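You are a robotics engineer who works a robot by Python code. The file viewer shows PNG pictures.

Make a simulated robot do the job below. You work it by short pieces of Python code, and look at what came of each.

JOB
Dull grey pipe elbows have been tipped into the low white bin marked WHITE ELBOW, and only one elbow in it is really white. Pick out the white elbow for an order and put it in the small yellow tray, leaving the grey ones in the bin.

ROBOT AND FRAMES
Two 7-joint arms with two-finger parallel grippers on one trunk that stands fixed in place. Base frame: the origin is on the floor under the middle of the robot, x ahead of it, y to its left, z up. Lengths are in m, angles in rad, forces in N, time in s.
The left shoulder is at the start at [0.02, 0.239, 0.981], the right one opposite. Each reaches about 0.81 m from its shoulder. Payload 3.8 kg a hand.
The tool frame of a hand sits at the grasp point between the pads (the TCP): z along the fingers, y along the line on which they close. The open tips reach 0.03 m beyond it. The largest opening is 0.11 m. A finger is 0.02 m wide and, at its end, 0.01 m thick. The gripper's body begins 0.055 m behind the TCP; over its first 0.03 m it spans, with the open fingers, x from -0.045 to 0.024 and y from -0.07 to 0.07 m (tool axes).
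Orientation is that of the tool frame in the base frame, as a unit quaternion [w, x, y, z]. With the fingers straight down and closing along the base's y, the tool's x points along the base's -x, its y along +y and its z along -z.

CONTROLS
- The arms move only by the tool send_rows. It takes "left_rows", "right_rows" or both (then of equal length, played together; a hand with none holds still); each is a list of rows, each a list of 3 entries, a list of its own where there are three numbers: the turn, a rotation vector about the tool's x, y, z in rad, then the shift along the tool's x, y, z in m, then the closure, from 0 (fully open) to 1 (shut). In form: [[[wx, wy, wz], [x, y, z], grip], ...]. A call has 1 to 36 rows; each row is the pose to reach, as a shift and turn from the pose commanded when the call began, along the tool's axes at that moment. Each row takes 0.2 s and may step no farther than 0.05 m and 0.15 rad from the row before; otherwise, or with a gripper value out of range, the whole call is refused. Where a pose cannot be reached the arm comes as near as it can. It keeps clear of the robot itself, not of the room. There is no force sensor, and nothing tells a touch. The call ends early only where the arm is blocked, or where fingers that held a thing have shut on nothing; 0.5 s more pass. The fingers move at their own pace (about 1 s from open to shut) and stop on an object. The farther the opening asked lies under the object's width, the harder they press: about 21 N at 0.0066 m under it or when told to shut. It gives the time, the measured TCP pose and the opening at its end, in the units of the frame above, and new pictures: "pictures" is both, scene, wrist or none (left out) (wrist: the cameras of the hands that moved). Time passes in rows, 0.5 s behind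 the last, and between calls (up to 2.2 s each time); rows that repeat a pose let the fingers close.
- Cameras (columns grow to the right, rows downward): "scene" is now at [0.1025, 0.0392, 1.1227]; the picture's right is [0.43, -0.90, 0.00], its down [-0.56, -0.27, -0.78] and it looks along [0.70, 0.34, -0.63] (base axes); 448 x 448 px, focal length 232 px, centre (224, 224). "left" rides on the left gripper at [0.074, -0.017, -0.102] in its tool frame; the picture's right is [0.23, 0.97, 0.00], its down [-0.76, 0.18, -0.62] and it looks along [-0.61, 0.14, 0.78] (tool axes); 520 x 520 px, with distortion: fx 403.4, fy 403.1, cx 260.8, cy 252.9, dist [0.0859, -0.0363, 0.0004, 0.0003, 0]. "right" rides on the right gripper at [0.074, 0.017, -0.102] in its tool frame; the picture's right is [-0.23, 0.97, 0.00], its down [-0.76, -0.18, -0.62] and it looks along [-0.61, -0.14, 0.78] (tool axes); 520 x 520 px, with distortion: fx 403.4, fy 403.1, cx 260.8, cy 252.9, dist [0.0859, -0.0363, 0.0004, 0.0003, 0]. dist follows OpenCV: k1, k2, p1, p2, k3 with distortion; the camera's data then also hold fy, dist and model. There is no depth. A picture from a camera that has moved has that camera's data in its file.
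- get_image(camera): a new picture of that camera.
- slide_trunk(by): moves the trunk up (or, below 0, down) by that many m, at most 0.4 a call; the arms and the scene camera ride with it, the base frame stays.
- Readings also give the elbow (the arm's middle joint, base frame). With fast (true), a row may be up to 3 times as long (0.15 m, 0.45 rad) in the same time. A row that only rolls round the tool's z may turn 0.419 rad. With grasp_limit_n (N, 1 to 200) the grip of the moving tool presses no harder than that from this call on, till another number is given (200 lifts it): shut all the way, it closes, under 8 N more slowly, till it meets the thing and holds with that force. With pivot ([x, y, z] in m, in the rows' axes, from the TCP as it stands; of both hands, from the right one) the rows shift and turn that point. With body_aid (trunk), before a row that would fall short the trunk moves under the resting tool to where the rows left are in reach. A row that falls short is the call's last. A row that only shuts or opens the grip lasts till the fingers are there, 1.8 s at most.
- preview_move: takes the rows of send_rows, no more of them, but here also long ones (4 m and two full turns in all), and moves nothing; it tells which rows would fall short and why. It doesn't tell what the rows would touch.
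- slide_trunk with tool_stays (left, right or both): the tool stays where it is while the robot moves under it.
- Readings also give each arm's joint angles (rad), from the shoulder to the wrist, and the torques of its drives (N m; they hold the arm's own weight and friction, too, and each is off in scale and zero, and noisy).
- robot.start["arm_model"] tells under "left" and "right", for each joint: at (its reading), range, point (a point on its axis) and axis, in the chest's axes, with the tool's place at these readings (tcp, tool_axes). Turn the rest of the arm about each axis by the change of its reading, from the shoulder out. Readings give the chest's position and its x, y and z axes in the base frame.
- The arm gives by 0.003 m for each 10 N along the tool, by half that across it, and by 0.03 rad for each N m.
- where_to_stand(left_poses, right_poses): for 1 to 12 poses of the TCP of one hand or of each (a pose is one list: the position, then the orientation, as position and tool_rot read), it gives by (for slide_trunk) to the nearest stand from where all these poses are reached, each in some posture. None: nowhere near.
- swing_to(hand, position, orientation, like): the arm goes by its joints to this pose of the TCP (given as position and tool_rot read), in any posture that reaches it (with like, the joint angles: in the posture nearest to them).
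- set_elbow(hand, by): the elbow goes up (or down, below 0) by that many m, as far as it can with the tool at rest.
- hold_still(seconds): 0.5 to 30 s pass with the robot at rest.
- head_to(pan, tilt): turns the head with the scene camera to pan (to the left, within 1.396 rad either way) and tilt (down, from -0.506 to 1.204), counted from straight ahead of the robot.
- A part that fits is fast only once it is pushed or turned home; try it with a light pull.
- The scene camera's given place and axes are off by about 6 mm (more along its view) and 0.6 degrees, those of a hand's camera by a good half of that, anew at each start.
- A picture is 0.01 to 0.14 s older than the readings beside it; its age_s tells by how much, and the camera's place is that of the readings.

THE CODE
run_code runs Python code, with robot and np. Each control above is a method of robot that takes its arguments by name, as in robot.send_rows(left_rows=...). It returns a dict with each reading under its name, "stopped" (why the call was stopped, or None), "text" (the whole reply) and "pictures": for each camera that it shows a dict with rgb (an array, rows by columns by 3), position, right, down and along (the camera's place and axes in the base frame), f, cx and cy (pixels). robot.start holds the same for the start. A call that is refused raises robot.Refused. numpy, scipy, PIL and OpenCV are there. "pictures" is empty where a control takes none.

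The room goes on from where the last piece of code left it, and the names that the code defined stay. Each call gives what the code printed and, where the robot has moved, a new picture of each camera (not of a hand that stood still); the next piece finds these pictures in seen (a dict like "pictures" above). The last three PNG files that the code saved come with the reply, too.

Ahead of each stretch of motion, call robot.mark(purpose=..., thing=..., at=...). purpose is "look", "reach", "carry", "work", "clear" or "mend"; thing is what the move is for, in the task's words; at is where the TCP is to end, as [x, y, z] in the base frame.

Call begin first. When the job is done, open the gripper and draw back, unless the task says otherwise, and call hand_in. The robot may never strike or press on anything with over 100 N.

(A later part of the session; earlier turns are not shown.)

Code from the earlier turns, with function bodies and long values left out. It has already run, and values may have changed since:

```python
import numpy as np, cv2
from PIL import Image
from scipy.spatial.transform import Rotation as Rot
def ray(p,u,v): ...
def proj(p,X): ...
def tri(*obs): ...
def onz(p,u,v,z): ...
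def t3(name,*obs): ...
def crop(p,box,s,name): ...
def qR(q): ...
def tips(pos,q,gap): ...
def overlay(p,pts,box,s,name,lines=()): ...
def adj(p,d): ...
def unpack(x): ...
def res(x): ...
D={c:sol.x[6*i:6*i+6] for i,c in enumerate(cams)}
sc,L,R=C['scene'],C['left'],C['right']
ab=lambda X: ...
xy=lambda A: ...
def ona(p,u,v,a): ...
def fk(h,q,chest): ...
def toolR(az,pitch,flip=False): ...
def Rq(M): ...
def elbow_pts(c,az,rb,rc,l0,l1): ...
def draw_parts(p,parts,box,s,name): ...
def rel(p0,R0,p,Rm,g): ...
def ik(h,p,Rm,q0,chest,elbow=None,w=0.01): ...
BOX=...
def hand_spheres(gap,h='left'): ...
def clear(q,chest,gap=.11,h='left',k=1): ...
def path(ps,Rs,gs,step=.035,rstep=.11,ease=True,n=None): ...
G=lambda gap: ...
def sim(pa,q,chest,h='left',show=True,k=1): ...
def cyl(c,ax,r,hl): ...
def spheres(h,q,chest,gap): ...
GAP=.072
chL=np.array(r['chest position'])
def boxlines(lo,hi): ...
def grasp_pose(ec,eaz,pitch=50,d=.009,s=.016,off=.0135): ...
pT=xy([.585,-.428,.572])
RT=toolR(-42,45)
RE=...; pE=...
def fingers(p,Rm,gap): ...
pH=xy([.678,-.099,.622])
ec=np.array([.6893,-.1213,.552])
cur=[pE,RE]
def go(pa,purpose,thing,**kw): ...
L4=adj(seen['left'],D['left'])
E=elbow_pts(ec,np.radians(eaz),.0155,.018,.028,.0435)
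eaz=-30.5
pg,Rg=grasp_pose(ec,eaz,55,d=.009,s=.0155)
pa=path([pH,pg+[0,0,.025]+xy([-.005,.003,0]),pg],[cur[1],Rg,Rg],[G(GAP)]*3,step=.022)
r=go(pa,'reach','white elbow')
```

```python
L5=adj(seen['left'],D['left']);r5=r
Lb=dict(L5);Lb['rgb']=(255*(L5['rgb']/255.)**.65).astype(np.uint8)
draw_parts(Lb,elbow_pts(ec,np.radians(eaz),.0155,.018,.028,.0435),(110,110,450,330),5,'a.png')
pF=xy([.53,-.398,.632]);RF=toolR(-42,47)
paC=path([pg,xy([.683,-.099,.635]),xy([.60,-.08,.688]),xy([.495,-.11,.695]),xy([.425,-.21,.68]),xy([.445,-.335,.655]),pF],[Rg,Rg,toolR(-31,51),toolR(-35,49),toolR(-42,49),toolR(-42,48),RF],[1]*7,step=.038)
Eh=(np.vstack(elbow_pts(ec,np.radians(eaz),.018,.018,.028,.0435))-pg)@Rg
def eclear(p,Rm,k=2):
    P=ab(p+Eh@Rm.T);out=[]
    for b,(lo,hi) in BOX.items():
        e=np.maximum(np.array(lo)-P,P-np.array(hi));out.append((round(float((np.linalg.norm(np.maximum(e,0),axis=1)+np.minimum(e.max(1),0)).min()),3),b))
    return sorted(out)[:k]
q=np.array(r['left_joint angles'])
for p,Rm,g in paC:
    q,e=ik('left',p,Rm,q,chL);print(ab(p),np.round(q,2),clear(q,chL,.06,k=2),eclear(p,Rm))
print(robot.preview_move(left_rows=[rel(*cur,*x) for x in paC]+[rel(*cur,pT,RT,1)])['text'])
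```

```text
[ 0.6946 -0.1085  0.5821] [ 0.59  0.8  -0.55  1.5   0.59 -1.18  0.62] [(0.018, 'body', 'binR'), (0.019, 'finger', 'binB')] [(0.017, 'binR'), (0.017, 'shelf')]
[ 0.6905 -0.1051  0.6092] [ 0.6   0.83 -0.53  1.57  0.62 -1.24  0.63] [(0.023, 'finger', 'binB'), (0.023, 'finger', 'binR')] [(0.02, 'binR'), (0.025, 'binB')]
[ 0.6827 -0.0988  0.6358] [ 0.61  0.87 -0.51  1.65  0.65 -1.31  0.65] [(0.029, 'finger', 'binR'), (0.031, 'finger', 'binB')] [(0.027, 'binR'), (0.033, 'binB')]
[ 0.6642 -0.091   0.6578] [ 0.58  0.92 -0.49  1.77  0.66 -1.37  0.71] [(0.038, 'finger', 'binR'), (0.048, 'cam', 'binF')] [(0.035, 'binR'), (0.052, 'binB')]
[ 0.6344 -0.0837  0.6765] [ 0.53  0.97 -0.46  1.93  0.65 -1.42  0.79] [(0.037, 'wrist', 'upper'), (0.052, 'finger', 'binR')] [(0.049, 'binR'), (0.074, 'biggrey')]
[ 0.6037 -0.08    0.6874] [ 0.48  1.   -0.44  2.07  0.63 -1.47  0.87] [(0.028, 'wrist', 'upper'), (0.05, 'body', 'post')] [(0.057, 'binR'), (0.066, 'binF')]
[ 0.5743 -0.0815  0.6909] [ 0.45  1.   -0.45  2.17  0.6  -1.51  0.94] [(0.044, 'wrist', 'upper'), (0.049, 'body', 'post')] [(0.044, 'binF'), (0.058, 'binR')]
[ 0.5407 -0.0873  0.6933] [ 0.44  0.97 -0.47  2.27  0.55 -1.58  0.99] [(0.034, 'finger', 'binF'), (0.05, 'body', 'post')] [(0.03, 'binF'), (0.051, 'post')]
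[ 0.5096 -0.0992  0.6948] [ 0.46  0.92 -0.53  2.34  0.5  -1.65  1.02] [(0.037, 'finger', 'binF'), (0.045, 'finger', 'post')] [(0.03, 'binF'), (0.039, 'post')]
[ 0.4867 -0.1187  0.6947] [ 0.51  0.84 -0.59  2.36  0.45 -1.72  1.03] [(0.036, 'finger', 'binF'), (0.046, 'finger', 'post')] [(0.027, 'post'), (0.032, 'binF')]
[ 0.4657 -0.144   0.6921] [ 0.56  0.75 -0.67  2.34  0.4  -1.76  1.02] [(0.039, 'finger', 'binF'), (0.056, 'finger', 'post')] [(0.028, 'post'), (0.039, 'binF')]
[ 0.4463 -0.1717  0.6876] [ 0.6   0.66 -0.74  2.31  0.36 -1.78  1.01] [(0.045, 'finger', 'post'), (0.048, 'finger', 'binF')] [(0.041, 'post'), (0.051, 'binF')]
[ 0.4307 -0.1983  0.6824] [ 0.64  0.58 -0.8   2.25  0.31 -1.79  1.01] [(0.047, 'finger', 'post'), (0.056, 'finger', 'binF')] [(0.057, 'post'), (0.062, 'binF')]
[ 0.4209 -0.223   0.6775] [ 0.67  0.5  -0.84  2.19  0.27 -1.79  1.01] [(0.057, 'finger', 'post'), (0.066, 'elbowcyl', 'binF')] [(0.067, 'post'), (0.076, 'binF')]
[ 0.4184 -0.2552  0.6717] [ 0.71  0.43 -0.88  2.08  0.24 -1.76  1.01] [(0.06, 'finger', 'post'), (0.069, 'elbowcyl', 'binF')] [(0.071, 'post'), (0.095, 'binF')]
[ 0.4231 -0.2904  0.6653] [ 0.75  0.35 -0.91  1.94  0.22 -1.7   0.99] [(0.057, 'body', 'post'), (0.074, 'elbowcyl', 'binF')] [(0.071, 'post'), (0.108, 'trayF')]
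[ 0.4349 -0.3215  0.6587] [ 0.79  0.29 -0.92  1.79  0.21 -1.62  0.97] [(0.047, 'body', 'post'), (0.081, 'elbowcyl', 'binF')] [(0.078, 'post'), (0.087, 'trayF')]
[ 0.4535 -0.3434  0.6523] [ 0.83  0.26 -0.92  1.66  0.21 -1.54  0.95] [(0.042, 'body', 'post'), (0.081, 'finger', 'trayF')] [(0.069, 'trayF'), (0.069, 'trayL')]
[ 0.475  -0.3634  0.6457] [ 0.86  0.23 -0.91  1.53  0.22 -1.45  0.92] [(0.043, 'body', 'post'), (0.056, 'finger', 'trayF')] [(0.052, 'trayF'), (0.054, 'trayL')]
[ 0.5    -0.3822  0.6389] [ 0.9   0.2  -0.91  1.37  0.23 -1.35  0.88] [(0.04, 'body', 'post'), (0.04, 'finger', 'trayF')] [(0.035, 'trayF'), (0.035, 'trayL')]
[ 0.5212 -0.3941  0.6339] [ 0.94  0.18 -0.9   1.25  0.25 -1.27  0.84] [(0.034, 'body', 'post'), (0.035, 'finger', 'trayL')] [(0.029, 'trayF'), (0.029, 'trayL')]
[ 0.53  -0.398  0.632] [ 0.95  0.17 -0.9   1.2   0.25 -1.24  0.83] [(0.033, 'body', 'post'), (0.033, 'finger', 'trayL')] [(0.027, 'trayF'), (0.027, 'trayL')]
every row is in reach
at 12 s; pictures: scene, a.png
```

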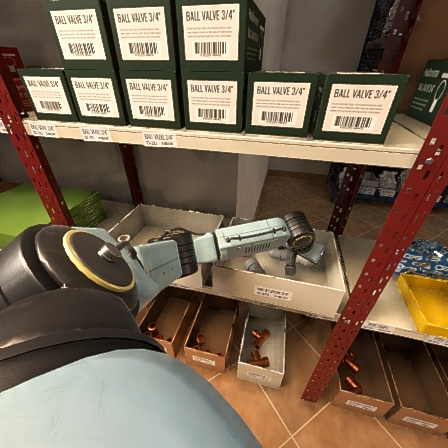

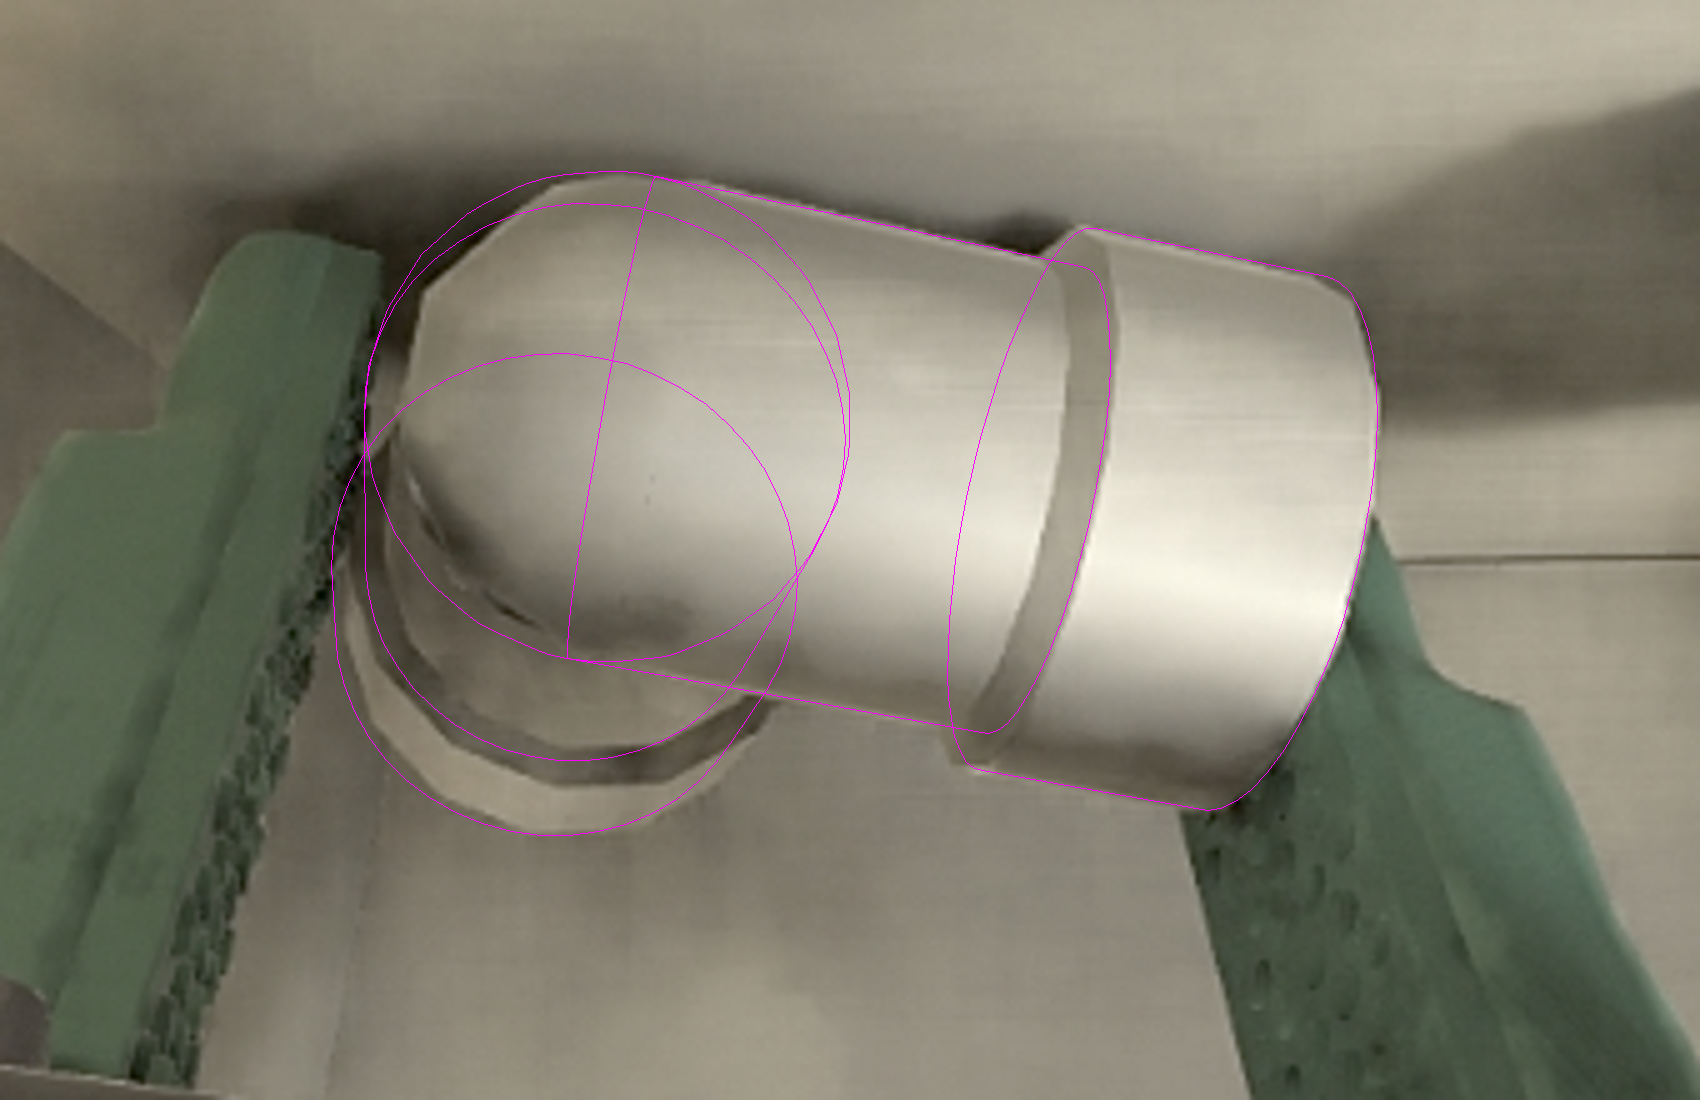

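```python
pU=xy([.645,-.086,.672]);RU=toolR(-31,53)
pa=path([pg,xy([.684,-.1,.632]),pU],[Rg,Rg,RU],[1]*3,step=.033)
r=go(pa,'carry','white elbow')
d=np.abs(r['pictures']['left']['rgb'].astype(float)-L5['rgb']).mean(2)
Image.fromarray(np.hstack([L5['rgb'][100:330,110:450],r['pictures']['left']['rgb'][100:330,110:450]])).resize((1360,460)).save('a.png')
```

```text
stopped None t 13.4 pos [ 0.6442 -0.0865  0.6724] err [-0.0008 -0.0005  0.0004] [-0.      0.0039  0.0035] gap 0.0603
q [ 0.557  0.96  -0.48   1.876  0.67  -1.398  0.761] tq [11.79, 7.62, 6.11, 3.16, -0.33, 0.32, 0.04] elbow [0.4533 0.2454 0.7505] chest [0.0004, 0.0, 0.904] [(0.041, 'wrist', 'upper'), (0.047, 'finger', 'binR'), (0.059, 'cam', 'binF'), (0.06, 'body', 'post')]
Traceback (most recent call last):
  File "code27", line 5, in <module>
    d=np.abs(r['pictures']['left']['rgb'].astype(float)-L5['rgb']).mean(2)
             ~~~~~~~~~~~~~^^^^^^^^
KeyError: 'left'
at 13 s; pictures: scene, left
```

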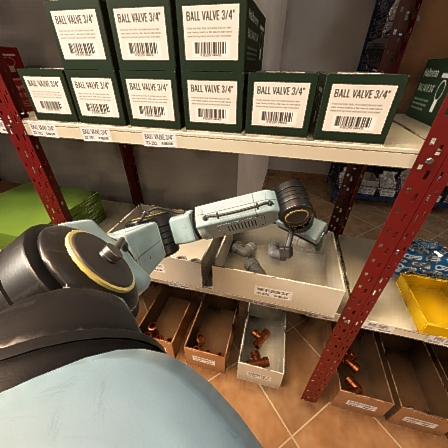

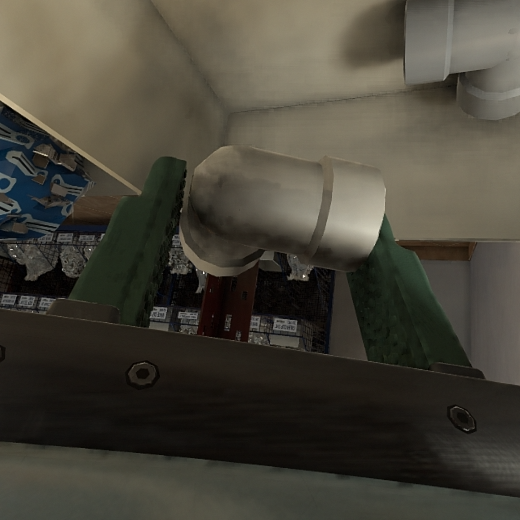

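```python
robot.mark(purpose='look',thing='small yellow tray',at=list(map(float,pU)))
rh=robot.head_to(pan=.4,tilt=.55)
sc3=adj(rh['pictures']['scene'],D['scene'])
overlay(sc3,[],(180,140,360,290),8,'a.png',boxlines([.527,-.49,.53],[.693,-.371,.57])+boxlines([.53,-.255,0],[.565,-.192,1.2]))
```

```text
at 15 s; pictures: scene, a.png
```

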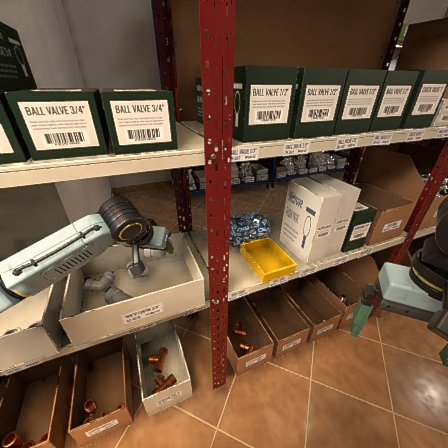

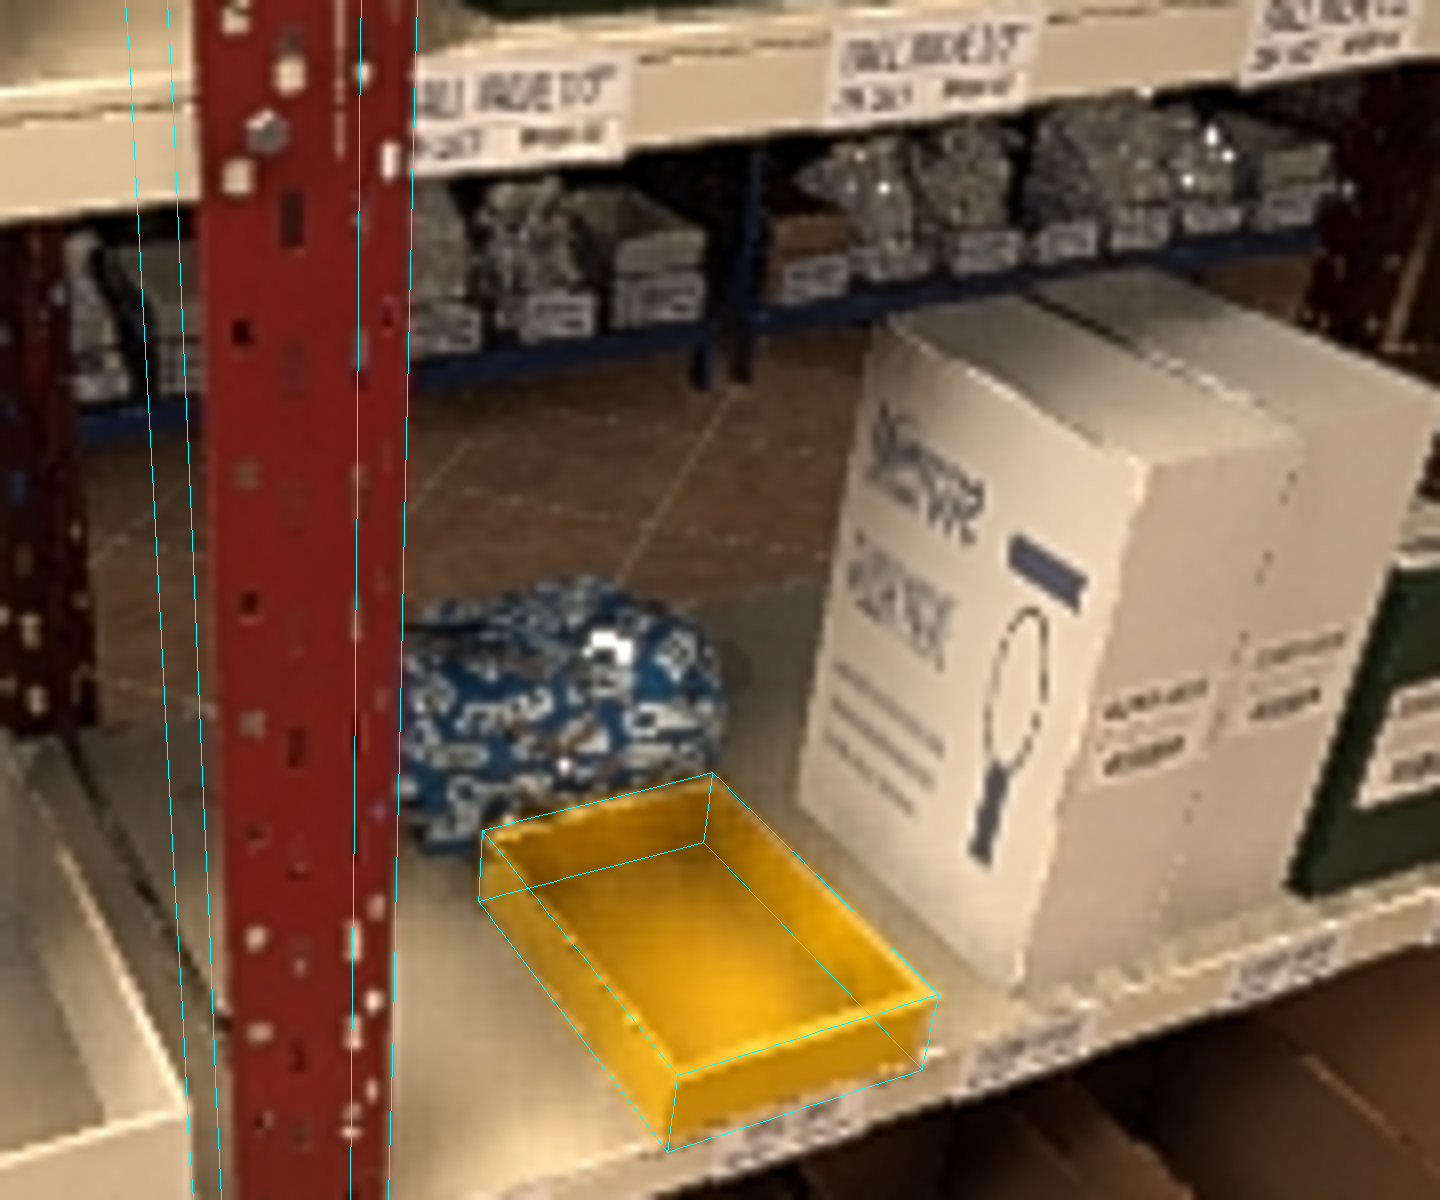

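```python
cb=ab(onz(sc3,180+1015/8,140+995/8,.53));print('carton',cb)
BOX['carton']=([.535,-.9,.53],[.8,float(cb[1])+.005,.77])
pF=xy([.545,-.405,.628]);RF=toolR(-42,47)
paC=path([pU,xy([.585,-.082,.689]),xy([.495,-.11,.695]),xy([.425,-.21,.68]),xy([.445,-.335,.655]),pF],[RU,toolR(-31,50.5),toolR(-35,49),toolR(-42,49),toolR(-42,48),RF],[1]*6,step=.038)
q=np.array(r['left_joint angles']);worst=1
for p,Rm,g in paC:
    q,e=ik('left',p,Rm,q,chL);worst=min(worst,clear(q,chL,.06)[0][0],eclear(p,Rm)[0][0])
pv=robot.preview_move(left_rows=[rel(*cur,*x) for x in paC])['text'];print(worst,pv,len(paC))
assert worst>.018 and 'short' not in pv
r=go(paC,'carry','white elbow')
```

```text
carton [ 0.5493 -0.5553  0.53  ]
0.024 every row is in reach 18
stopped None t 18.9 pos [ 0.544  -0.404   0.6282] err [-0.001   0.001   0.0002] [ 0.0003 -0.0013  0.0028] gap 0.0603
q [ 0.977  0.143 -0.885  1.103  0.262 -1.178  0.791] tq [17.99, -0.65, 3.99, 5.39, -0.54, 0.35, 0.13] elbow [ 0.3967 -0.027   0.7403] chest [0.0005, -0.0009, 0.9054] [(0.031, 'finger', 'trayF'), (0.033, 'finger', 'trayL'), (0.034, 'fore', 'post'), (0.051, 'finger', 'trayR')]
at 19 s; pictures: scene, left
```

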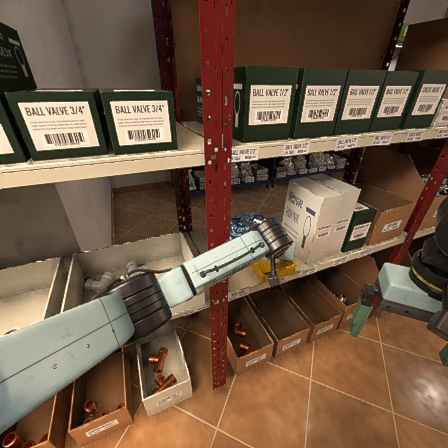

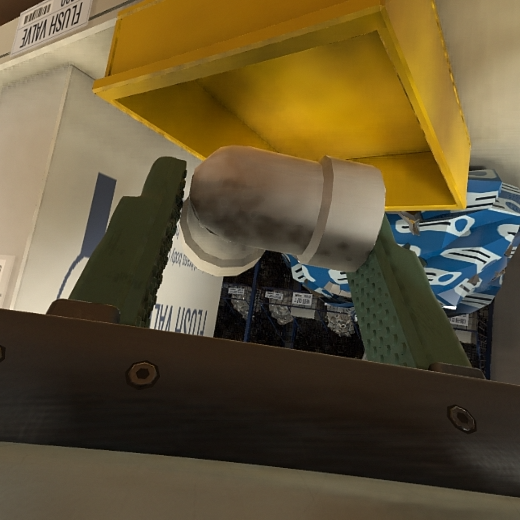

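```python
L6=adj(seen['left'],D['left'])
overlay(L6,[],(70,0,490,230),4,'a.png',boxlines([.527,-.49,.53],[.693,-.371,.57]))
Lb=dict(L6);g=L6['rgb'][...,0].astype(np.uint8);g=cv2.createCLAHE(4,(6,6)).apply(g);Lb['rgb']=np.dstack([g]*3)
crop(Lb,(70,0,490,230),4,'b.png')
```

```text
at 19 s; pictures: a.png, b.png
```

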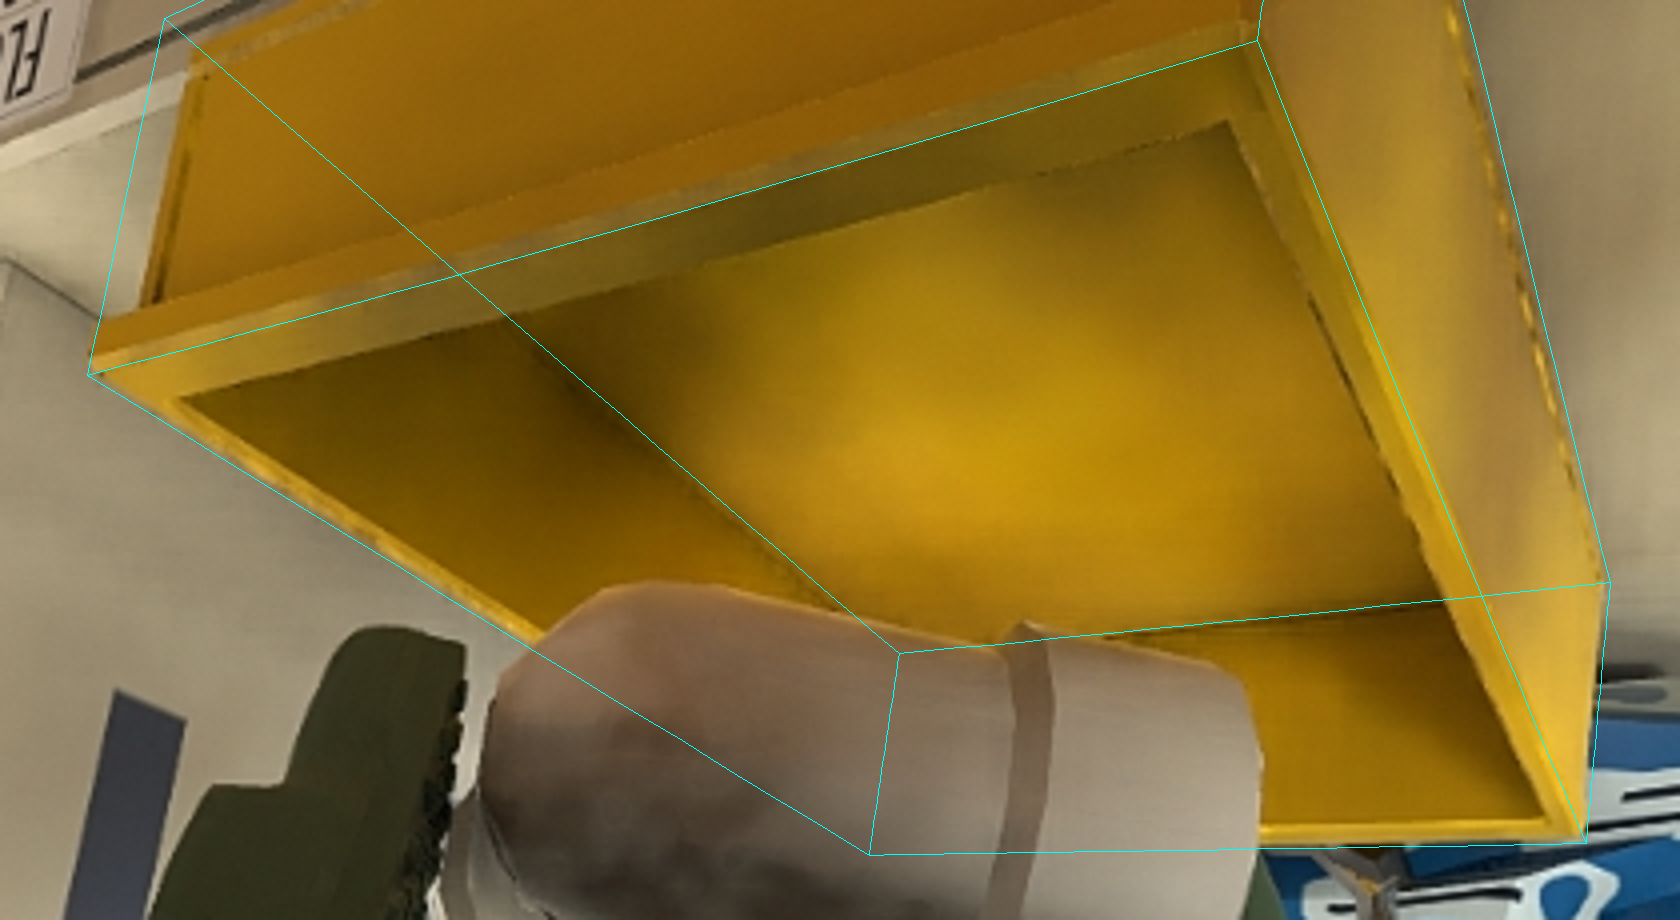

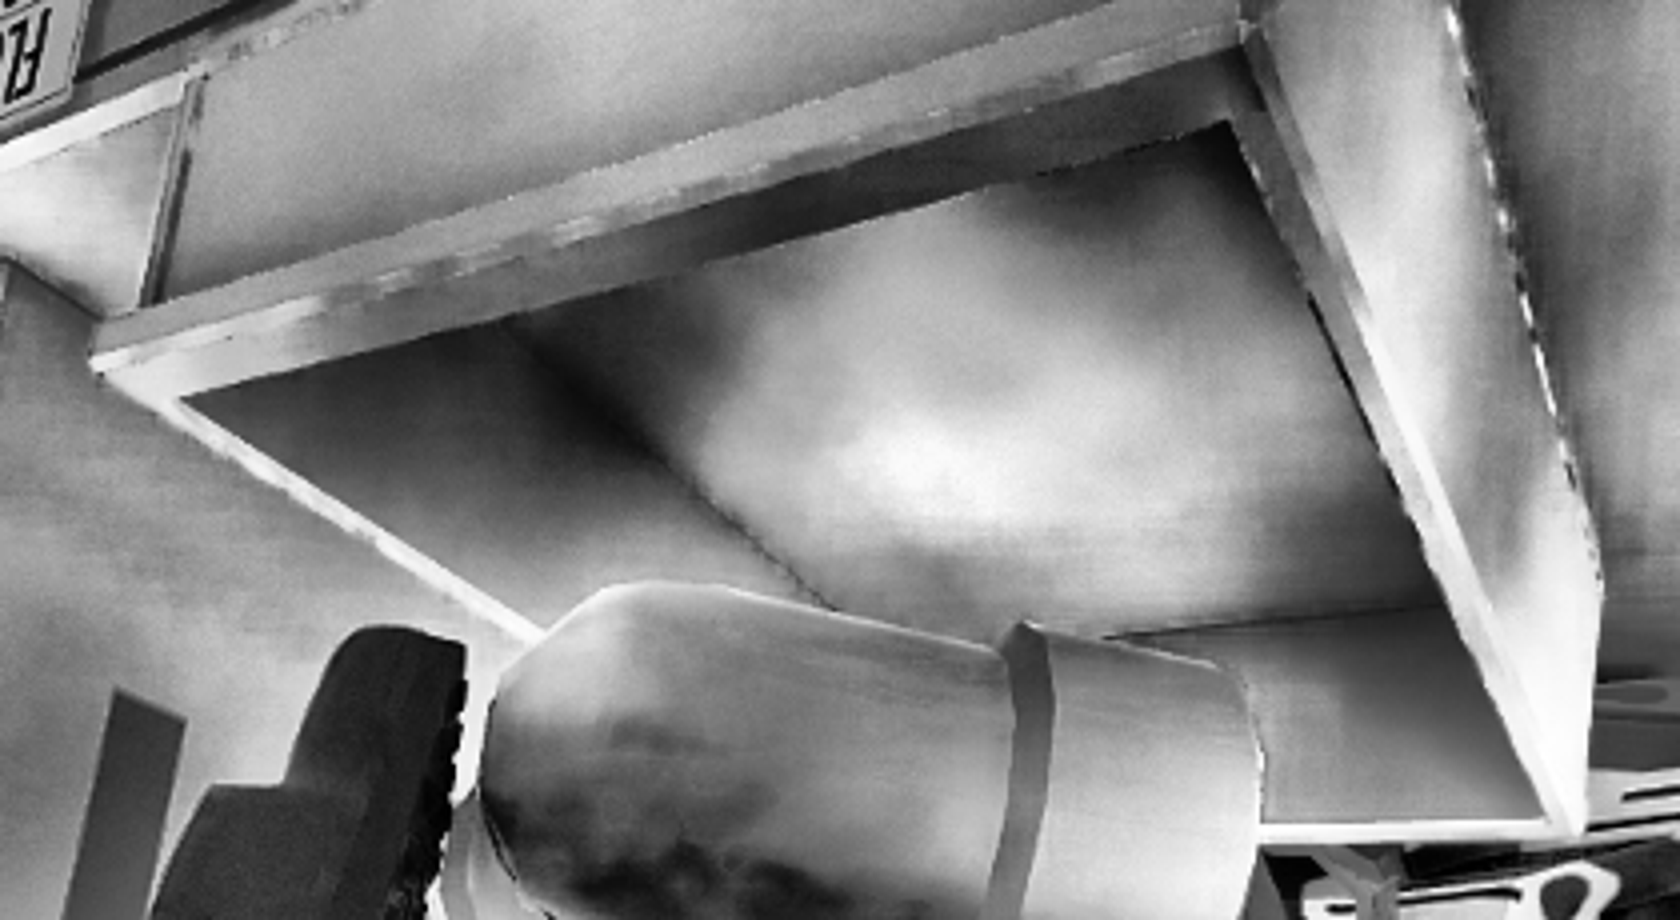

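```python
f=lambda u,v,z:ab(onz(L6,70+u/4,v/4,z))
for z in(.568,.57,.572):print(z,'inFL',f(1228,120,z),'inFR',f(180,400,z),'inBL',f(1543,820,z),'rightrim',f(545,632,z))
for z in(.532,.534,.536):print(z,'floor right',f(830,603,z),f(660,460,z),'floor back',f(1300,618,z))
print('tri FL',ab(tri((L6,70+1250/4,35/4),(R,290+598/7,200+360/7),(sc3,180+675/8,140+1076/8))[0]),'FR',ab(tri((L6,70+92/4,365/4),(R,290+135/7,200+812/7),(sc3,180+937/8,140+996/8))[0]))
BOX['trayF']=([.525,-.49,.53],[.536,-.371,.57]);BOX['trayL']=([.527,-.3765,.53],[.693,-.371,.57]);BOX['trayR']=([.527,-.49,.53],[.693,-.485,.57])
q6=np.array(r['left_joint angles'])
Eh=(np.vstack(elbow_pts(ec,np.radians(eaz),.018,.018,.028,.0435))-np.array(r5['left_position']))@qR(r5['left_tool_rot'])
for az,pi in((-42,47),(-48,47),(-42,43),(-36,45)):
  RT=toolR(az,pi);zT=.5345-(Eh@RT.T)[:,2].min()
  for a in(.578,.585):
    for b in(-.426,-.423):
        pT=xy([a,b,zT]);q,e=ik('left',pT,RT,q6,chL)
        print(az,pi,a,b,round(zT,4),'q4',round(q[3],2),[c for c in clear(q,chL,.069,k=6) if c[2]!='shelf'][:4],eclear(pT,RT,3)[1:])
```

```text
0.568 inFL [ 0.5352 -0.3755  0.568 ] inFR [ 0.5358 -0.4876  0.568 ] inBL [ 0.6877 -0.376   0.568 ] rightrim [ 0.5952 -0.4875  0.568 ]
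0.57 inFL [ 0.5328 -0.3745  0.57  ] inFR [ 0.5334 -0.4839  0.57  ] inBL [ 0.6816 -0.375   0.57  ] rightrim [ 0.5914 -0.4838  0.57  ]
0.572 inFL [ 0.5305 -0.3736  0.572 ] inFR [ 0.5311 -0.4801  0.572 ] inBL [ 0.6754 -0.3741  0.572 ] rightrim [ 0.5875 -0.4801  0.572 ]
0.532 floor right [ 0.6658 -0.4893  0.532 ] [ 0.6149 -0.4895  0.532 ] floor back [ 0.6901 -0.4144  0.532 ]
0.534 floor right [ 0.6619 -0.4867  0.534 ] [ 0.6119 -0.4869  0.534 ] floor back [ 0.6858 -0.413   0.534 ]
0.536 floor right [ 0.658 -0.484  0.536] [ 0.6089 -0.4843  0.536 ] floor back [ 0.6815 -0.4117  0.536 ]
tri FL [ 0.5296 -0.3725  0.5669] FR [ 0.5269 -0.4894  0.5692]
-42 47 0.578 -0.426 0.5698 q4 0.61 [(0.0, 'finger', 'trayF'), (0.003, 'finger', 'trayL'), (0.007, 'finger', 'trayR'), (0.017, 'fore', 'post')] [(0.004, 'trayR'), (0.018, 'trayF')]
-42 47 0.578 -0.423 0.5698 q4 0.65 [(0.0, 'finger', 'trayF'), (0.0, 'finger', 'trayL'), (0.01, 'finger', 'trayR'), (0.016, 'fore', 'post')] [(0.007, 'trayR'), (0.015, 'trayL')]
-42 47 0.585 -0.426 0.5698 q4 0.56 [(0.003, 'finger', 'trayL'), (0.004, 'finger', 'trayF'), (0.007, 'finger', 'trayR'), (0.013, 'fore', 'post')] [(0.004, 'trayR'), (0.018, 'trayL')]
-42 47 0.585 -0.423 0.5698 q4 0.6 [(0.0, 'finger', 'trayL'), (0.004, 'finger', 'trayF'), (0.01, 'finger', 'trayR'), (0.011, 'fore', 'post')] [(0.007, 'trayR'), (0.015, 'trayL')]
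-48 47 0.578 -0.426 0.5698 q4 0.66 [(-0.003, 'finger', 'trayF'), (0.005, 'finger', 'trayL'), (0.006, 'fore', 'post'), (0.009, 'finger', 'trayR')] [(0.004, 'shelf'), (0.016, 'trayF')]
-48 47 0.578 -0.423 0.5698 q4 0.69 [(-0.003, 'finger', 'trayF'), (0.002, 'finger', 'trayL'), (0.004, 'fore', 'post'), (0.012, 'finger', 'trayR')] [(0.005, 'trayR'), (0.016, 'trayF')]
-48 47 0.585 -0.426 0.5698 q4 0.6 [(0.001, 'fore', 'post'), (0.002, 'finger', 'trayF'), (0.005, 'finger', 'trayL'), (0.009, 'finger', 'trayR')] [(0.004, 'shelf'), (0.019, 'trayL')]
-48 47 0.585 -0.423 0.5698 q4 0.64 [(-0.001, 'fore', 'post'), (0.002, 'finger', 'trayF'), (0.002, 'finger', 'trayL'), (0.012, 'finger', 'trayR')] [(0.005, 'trayR'), (0.016, 'trayL')]
-42 43 0.578 -0.426 0.5694 q4 0.69 [(-0.001, 'finger', 'trayF'), (0.002, 'finger', 'trayL'), (0.007, 'finger', 'trayR'), (0.02, 'fore', 'post')] [(0.004, 'shelf'), (0.019, 'trayF')]
-42 43 0.578 -0.423 0.5694 q4 0.72 [(-0.001, 'finger', 'trayF'), (-0.0, 'finger', 'trayL'), (0.01, 'finger', 'trayR'), (0.018, 'fore', 'post')] [(0.006, 'trayR'), (0.016, 'trayL')]
-42 43 0.585 -0.426 0.5694 q4 0.64 [(0.002, 'finger', 'trayL'), (0.003, 'finger', 'trayF'), (0.007, 'finger', 'trayR'), (0.015, 'fore', 'post')] [(0.004, 'shelf'), (0.019, 'trayL')]
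-42 43 0.585 -0.423 0.5694 q4 0.68 [(-0.0, 'finger', 'trayL'), (0.003, 'finger', 'trayF'), (0.01, 'finger', 'trayR'), (0.013, 'fore', 'post')] [(0.006, 'trayR'), (0.016, 'trayL')]
-36 45 0.578 -0.426 0.5696 q4 0.58 [(0.0, 'finger', 'trayL'), (0.001, 'finger', 'trayF'), (0.006, 'finger', 'trayR'), (0.03, 'fore', 'post')] [(0.005, 'trayR'), (0.018, 'trayL')]
-36 45 0.578 -0.423 0.5696 q4 0.62 [(-0.001, 'finger', 'trayL'), (0.001, 'finger', 'trayF'), (0.009, 'finger', 'trayR'), (0.028, 'fore', 'post')] [(0.008, 'trayR'), (0.015, 'trayL')]
-36 45 0.585 -0.426 0.5696 q4 0.53 [(0.0, 'finger', 'trayL'), (0.006, 'finger', 'trayF'), (0.006, 'finger', 'trayR'), (0.025, 'fore', 'post')] [(0.005, 'trayR'), (0.018, 'trayL')]
-36 45 0.585 -0.423 0.5696 q4 0.57 [(-0.001, 'finger', 'trayL'), (0.006, 'finger', 'trayF'), (0.009, 'finger', 'trayR'), (0.024, 'fore', 'post')] [(0.008, 'trayR'), (0.015, 'trayL')]
at 19 s; pictures: none, as the robot has not moved
```

```python
BOX['trayL']=([.527,-.3755,.53],[.693,-.371,.569]);BOX['trayR']=([.527,-.49,.53],[.693,-.486,.569])
RT=toolR(-39,46);zT=.535-(Eh@RT.T)[:,2].min();pT=xy([.588,-.428,zT])
pa=path([pF,xy([.579,-.4255,.612]),xy([.587,-.428,.59]),pT],[RF,RT,RT,RT],[1]*4,step=.018)
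q=q6;worst=1
for p,Rm,g in pa:
    q,e=ik('left',p,Rm,q,chL);c=clear(q,chL,.06,k=3);ec_=eclear(p,Rm);print(ab(p),round(q[3],2),c,ec_);worst=min(worst,c[0][0],ec_[0][0])
pv=robot.preview_move(left_rows=[rel(*cur,*x) for x in pa])['text'];print(pv)
assert worst>=.003 and 'short' not in pv
r=go(pa,'carry','white elbow')
```

```text
[ 0.5514 -0.4092  0.6275] 1.05 [(0.029, 'finger', 'trayF'), (0.03, 'fore', 'post'), (0.032, 'finger', 'trayL')] [(0.023, 'trayF'), (0.026, 'trayL')]
[ 0.564  -0.4172  0.6236] 0.94 [(0.025, 'fore', 'post'), (0.028, 'finger', 'trayF'), (0.033, 'finger', 'trayL')] [(0.025, 'trayF'), (0.027, 'trayL')]
[ 0.5757 -0.424   0.6156] 0.81 [(0.02, 'fore', 'post'), (0.029, 'finger', 'trayR'), (0.03, 'finger', 'trayF')] [(0.024, 'trayR'), (0.026, 'trayL')]
[ 0.5834 -0.4271  0.6039] 0.7 [(0.017, 'fore', 'post'), (0.02, 'finger', 'trayR'), (0.028, 'finger', 'trayF')] [(0.013, 'trayR'), (0.023, 'trayL')]
[ 0.5873 -0.428   0.5869] 0.59 [(0.01, 'finger', 'trayR'), (0.016, 'finger', 'trayL'), (0.016, 'fore', 'post')] [(0.004, 'trayR'), (0.021, 'trayL')]
[ 0.5879 -0.428   0.5748] 0.52 [(0.009, 'finger', 'trayR'), (0.01, 'finger', 'trayL'), (0.013, 'finger', 'trayF')] [(0.003, 'trayR'), (0.01, 'shelf')]
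[ 0.588  -0.428   0.5702] 0.49 [(0.008, 'finger', 'trayL'), (0.009, 'finger', 'trayR'), (0.01, 'finger', 'trayF')] [(0.003, 'trayR'), (0.005, 'shelf')]
every row is in reach
stopped None t 20.8 pos [ 0.5879 -0.4279  0.5693] err [-0.0001  0.0001 -0.0009] [-0.0002 -0.0043  0.0011] gap 0.0603
q [ 1.08  -0.051 -0.871  0.483  0.223 -0.794  0.759] tq [19.8, -1.29, 2.05, 5.31, -0.27, 0.45, 0.05] elbow [ 0.3589 -0.0778  0.7709] chest [0.0005, -0.0009, 0.9054] [(0.007, 'finger', 'trayL'), (0.009, 'finger', 'trayF'), (0.009, 'finger', 'trayR'), (0.011, 'finger', 'shelf')]
at 21 s; pictures: scene, left
```

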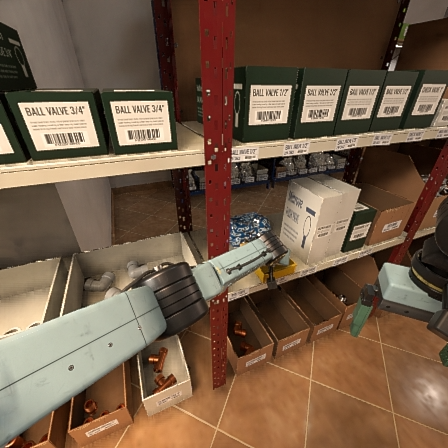

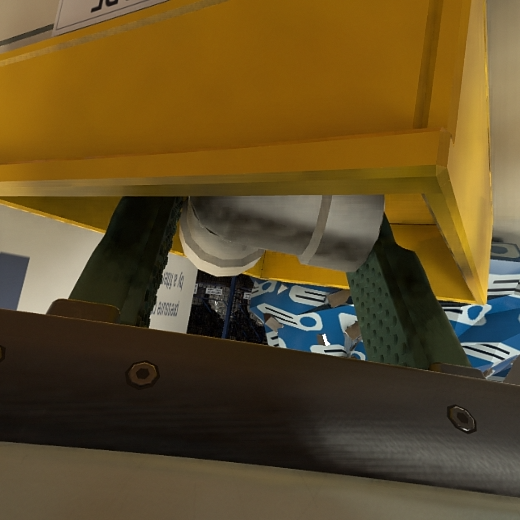

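```python
gO=G(.069)
pZ=xy([.455,-.365,.68]);RZ=toolR(-39,52)
pa=[(pT,RT,gO)]+path([pT,xy([.586,-.427,.592]),xy([.57,-.42,.625]),pZ],[RT,RT,RT,RZ],[gO,gO,gO,0],step=.028)
q=np.array(r['left_joint angles']);worst=1
for p,Rm,g in pa:
    q,e=ik('left',p,Rm,q,chL);c=clear(q,chL,.11*(1-g),k=2);print(ab(p),c);worst=min(worst,c[0][0])
pv=robot.preview_move(left_rows=[rel(*cur,*x) for x in pa])['text'];print(pv)
assert worst>=.003 and 'short' not in pv
r=go(pa,'clear','white elbow')
```

```text
[ 0.588  -0.428   0.5702] [(0.005, 'finger', 'trayL'), (0.006, 'finger', 'trayR')]
[ 0.5876 -0.4278  0.5792] [(0.006, 'finger', 'trayR'), (0.009, 'finger', 'trayL')]
[ 0.5845 -0.4263  0.5985] [(0.016, 'fore', 'post'), (0.017, 'finger', 'trayR')]
[ 0.5735 -0.4215  0.6207] [(0.021, 'fore', 'post'), (0.03, 'finger', 'trayF')]
[ 0.5599 -0.4154  0.6354] [(0.029, 'fore', 'post'), (0.037, 'finger', 'trayF')]
[ 0.5441 -0.408   0.649 ] [(0.039, 'fore', 'post'), (0.05, 'finger', 'trayF')]
[ 0.5257 -0.3993  0.6611] [(0.04, 'body', 'post'), (0.063, 'finger', 'trayL')]
[ 0.5048 -0.3893  0.6708] [(0.046, 'body', 'post'), (0.073, 'finger', 'trayF')]
[ 0.4813 -0.3779  0.6774] [(0.051, 'body', 'post'), (0.082, 'finger', 'trayF')]
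[ 0.4624 -0.3686  0.6797] [(0.056, 'finger', 'post'), (0.091, 'finger', 'trayF')]
[ 0.455 -0.365  0.68 ] [(0.057, 'finger', 'post'), (0.095, 'finger', 'trayF')]
every row is in reach
stopped None t 23.7 pos [ 0.4549 -0.3656  0.6796] err [-0.0001 -0.0006 -0.0004] [ 0.0049 -0.0017  0.0014] gap 0.1081
q [ 0.932  0.178 -0.895  1.541  0.281 -1.621  0.948] tq [16.67, -1.42, 4.65, 4.46, -0.44, 0.26, 0.05] elbow [ 0.3977 -0.0114  0.7284] chest [0.0005, -0.0009, 0.905] [(0.059, 'body', 'post'), (0.094, 'finger', 'trayF'), (0.096, 'finger', 'trayL'), (0.105, 'elbow', 'binF')]
at 24 s; pictures: scene, left
```

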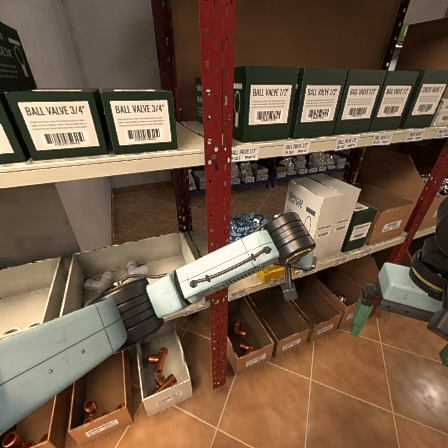

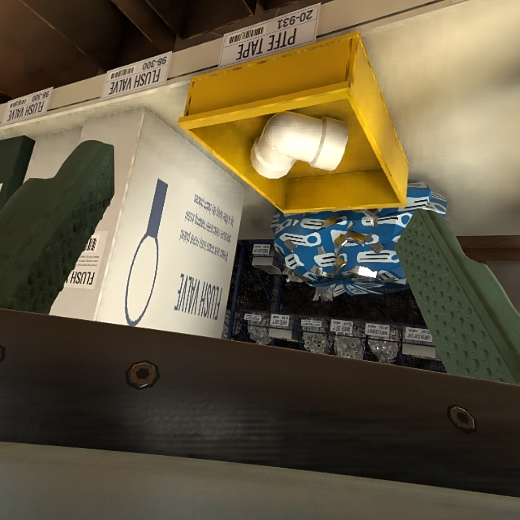

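```python
L7=adj(seen['left'],D['left']);sc4=adj(seen['scene'],D['scene'])
overlay(L7,[],(150,10,450,240),4,'a.png',boxlines([.527,-.49,.53],[.693,-.371,.569]))
overlay(sc4,xy([[.5922,.0216,.56],[.703,-.053,.553]]),(40,210,230,360),6,'b.png',boxlines([.521,-.18,.53],[.762,.139,.629]))
```

```text
at 24 s; pictures: a.png, b.png
```

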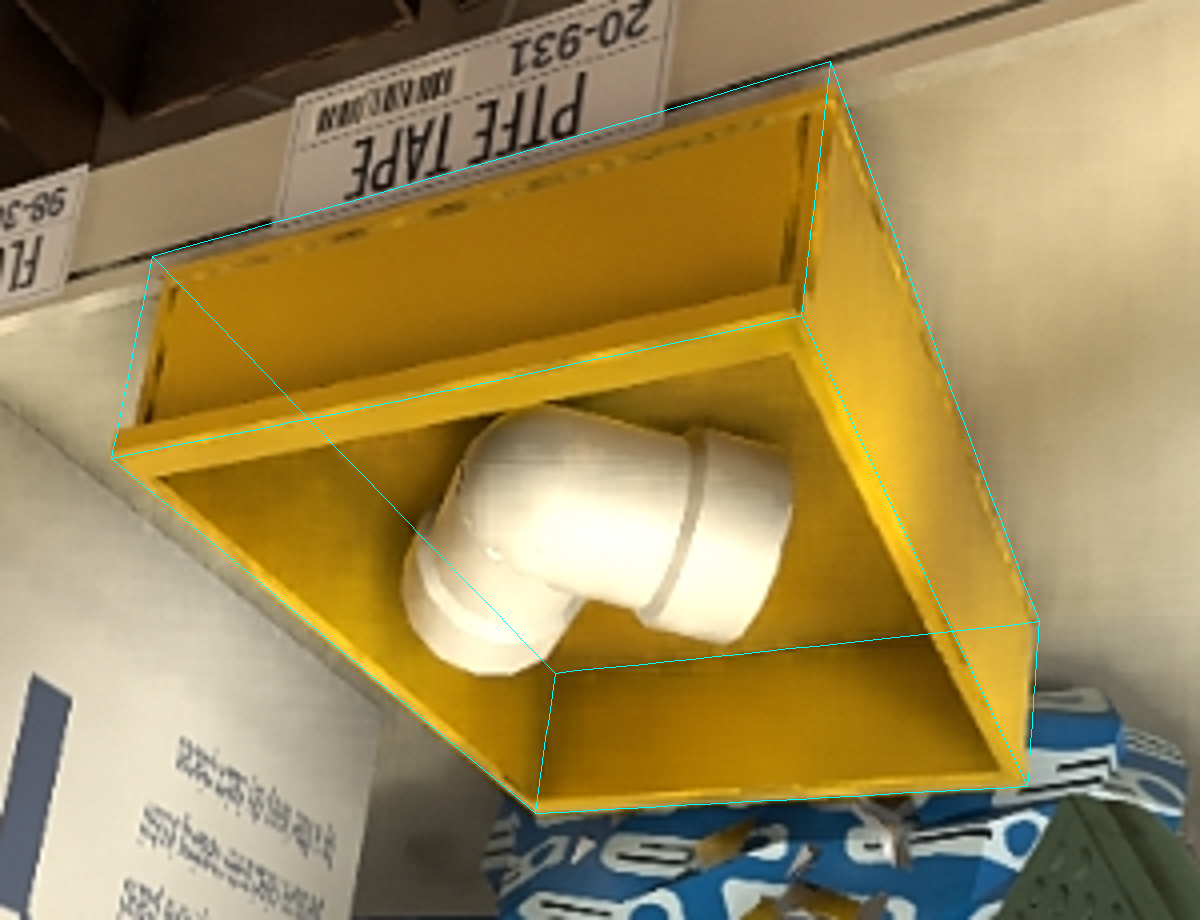

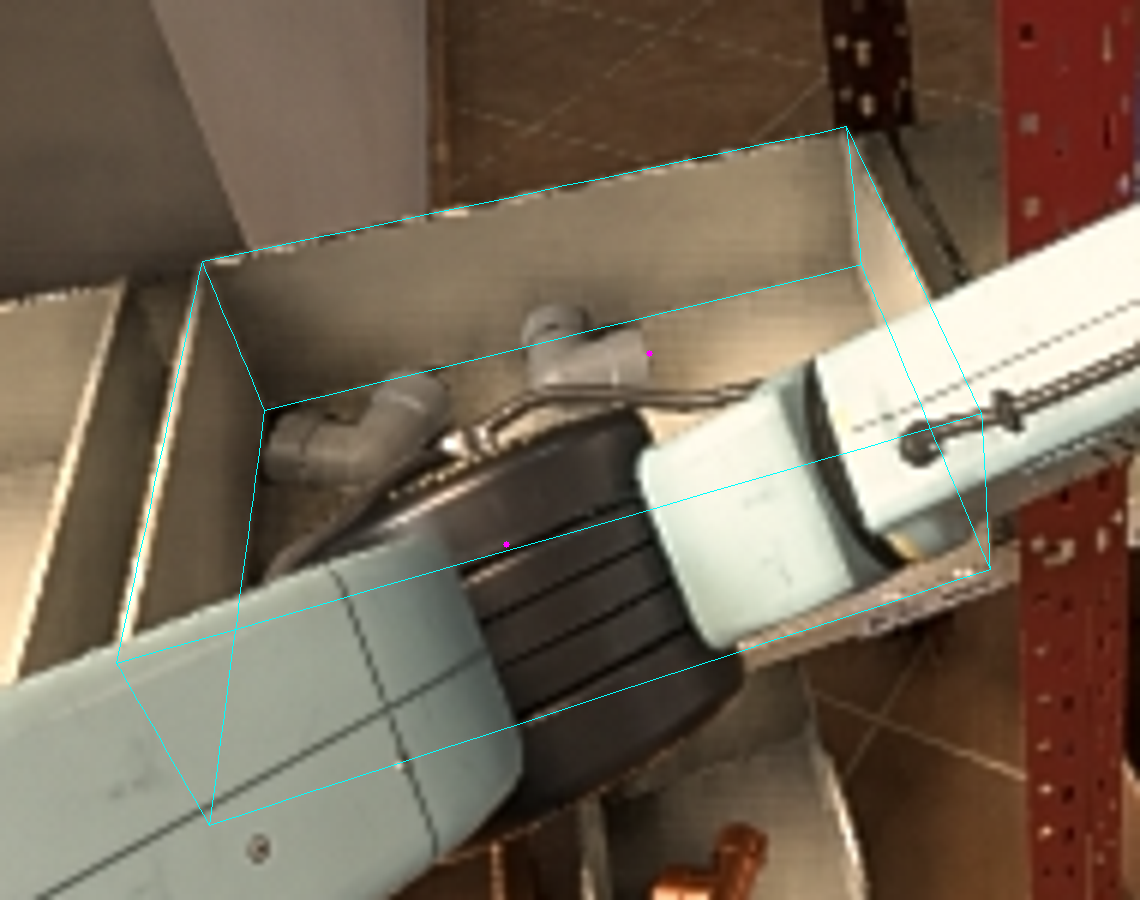

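Request:
hand_in()

```text
Handed in.
```

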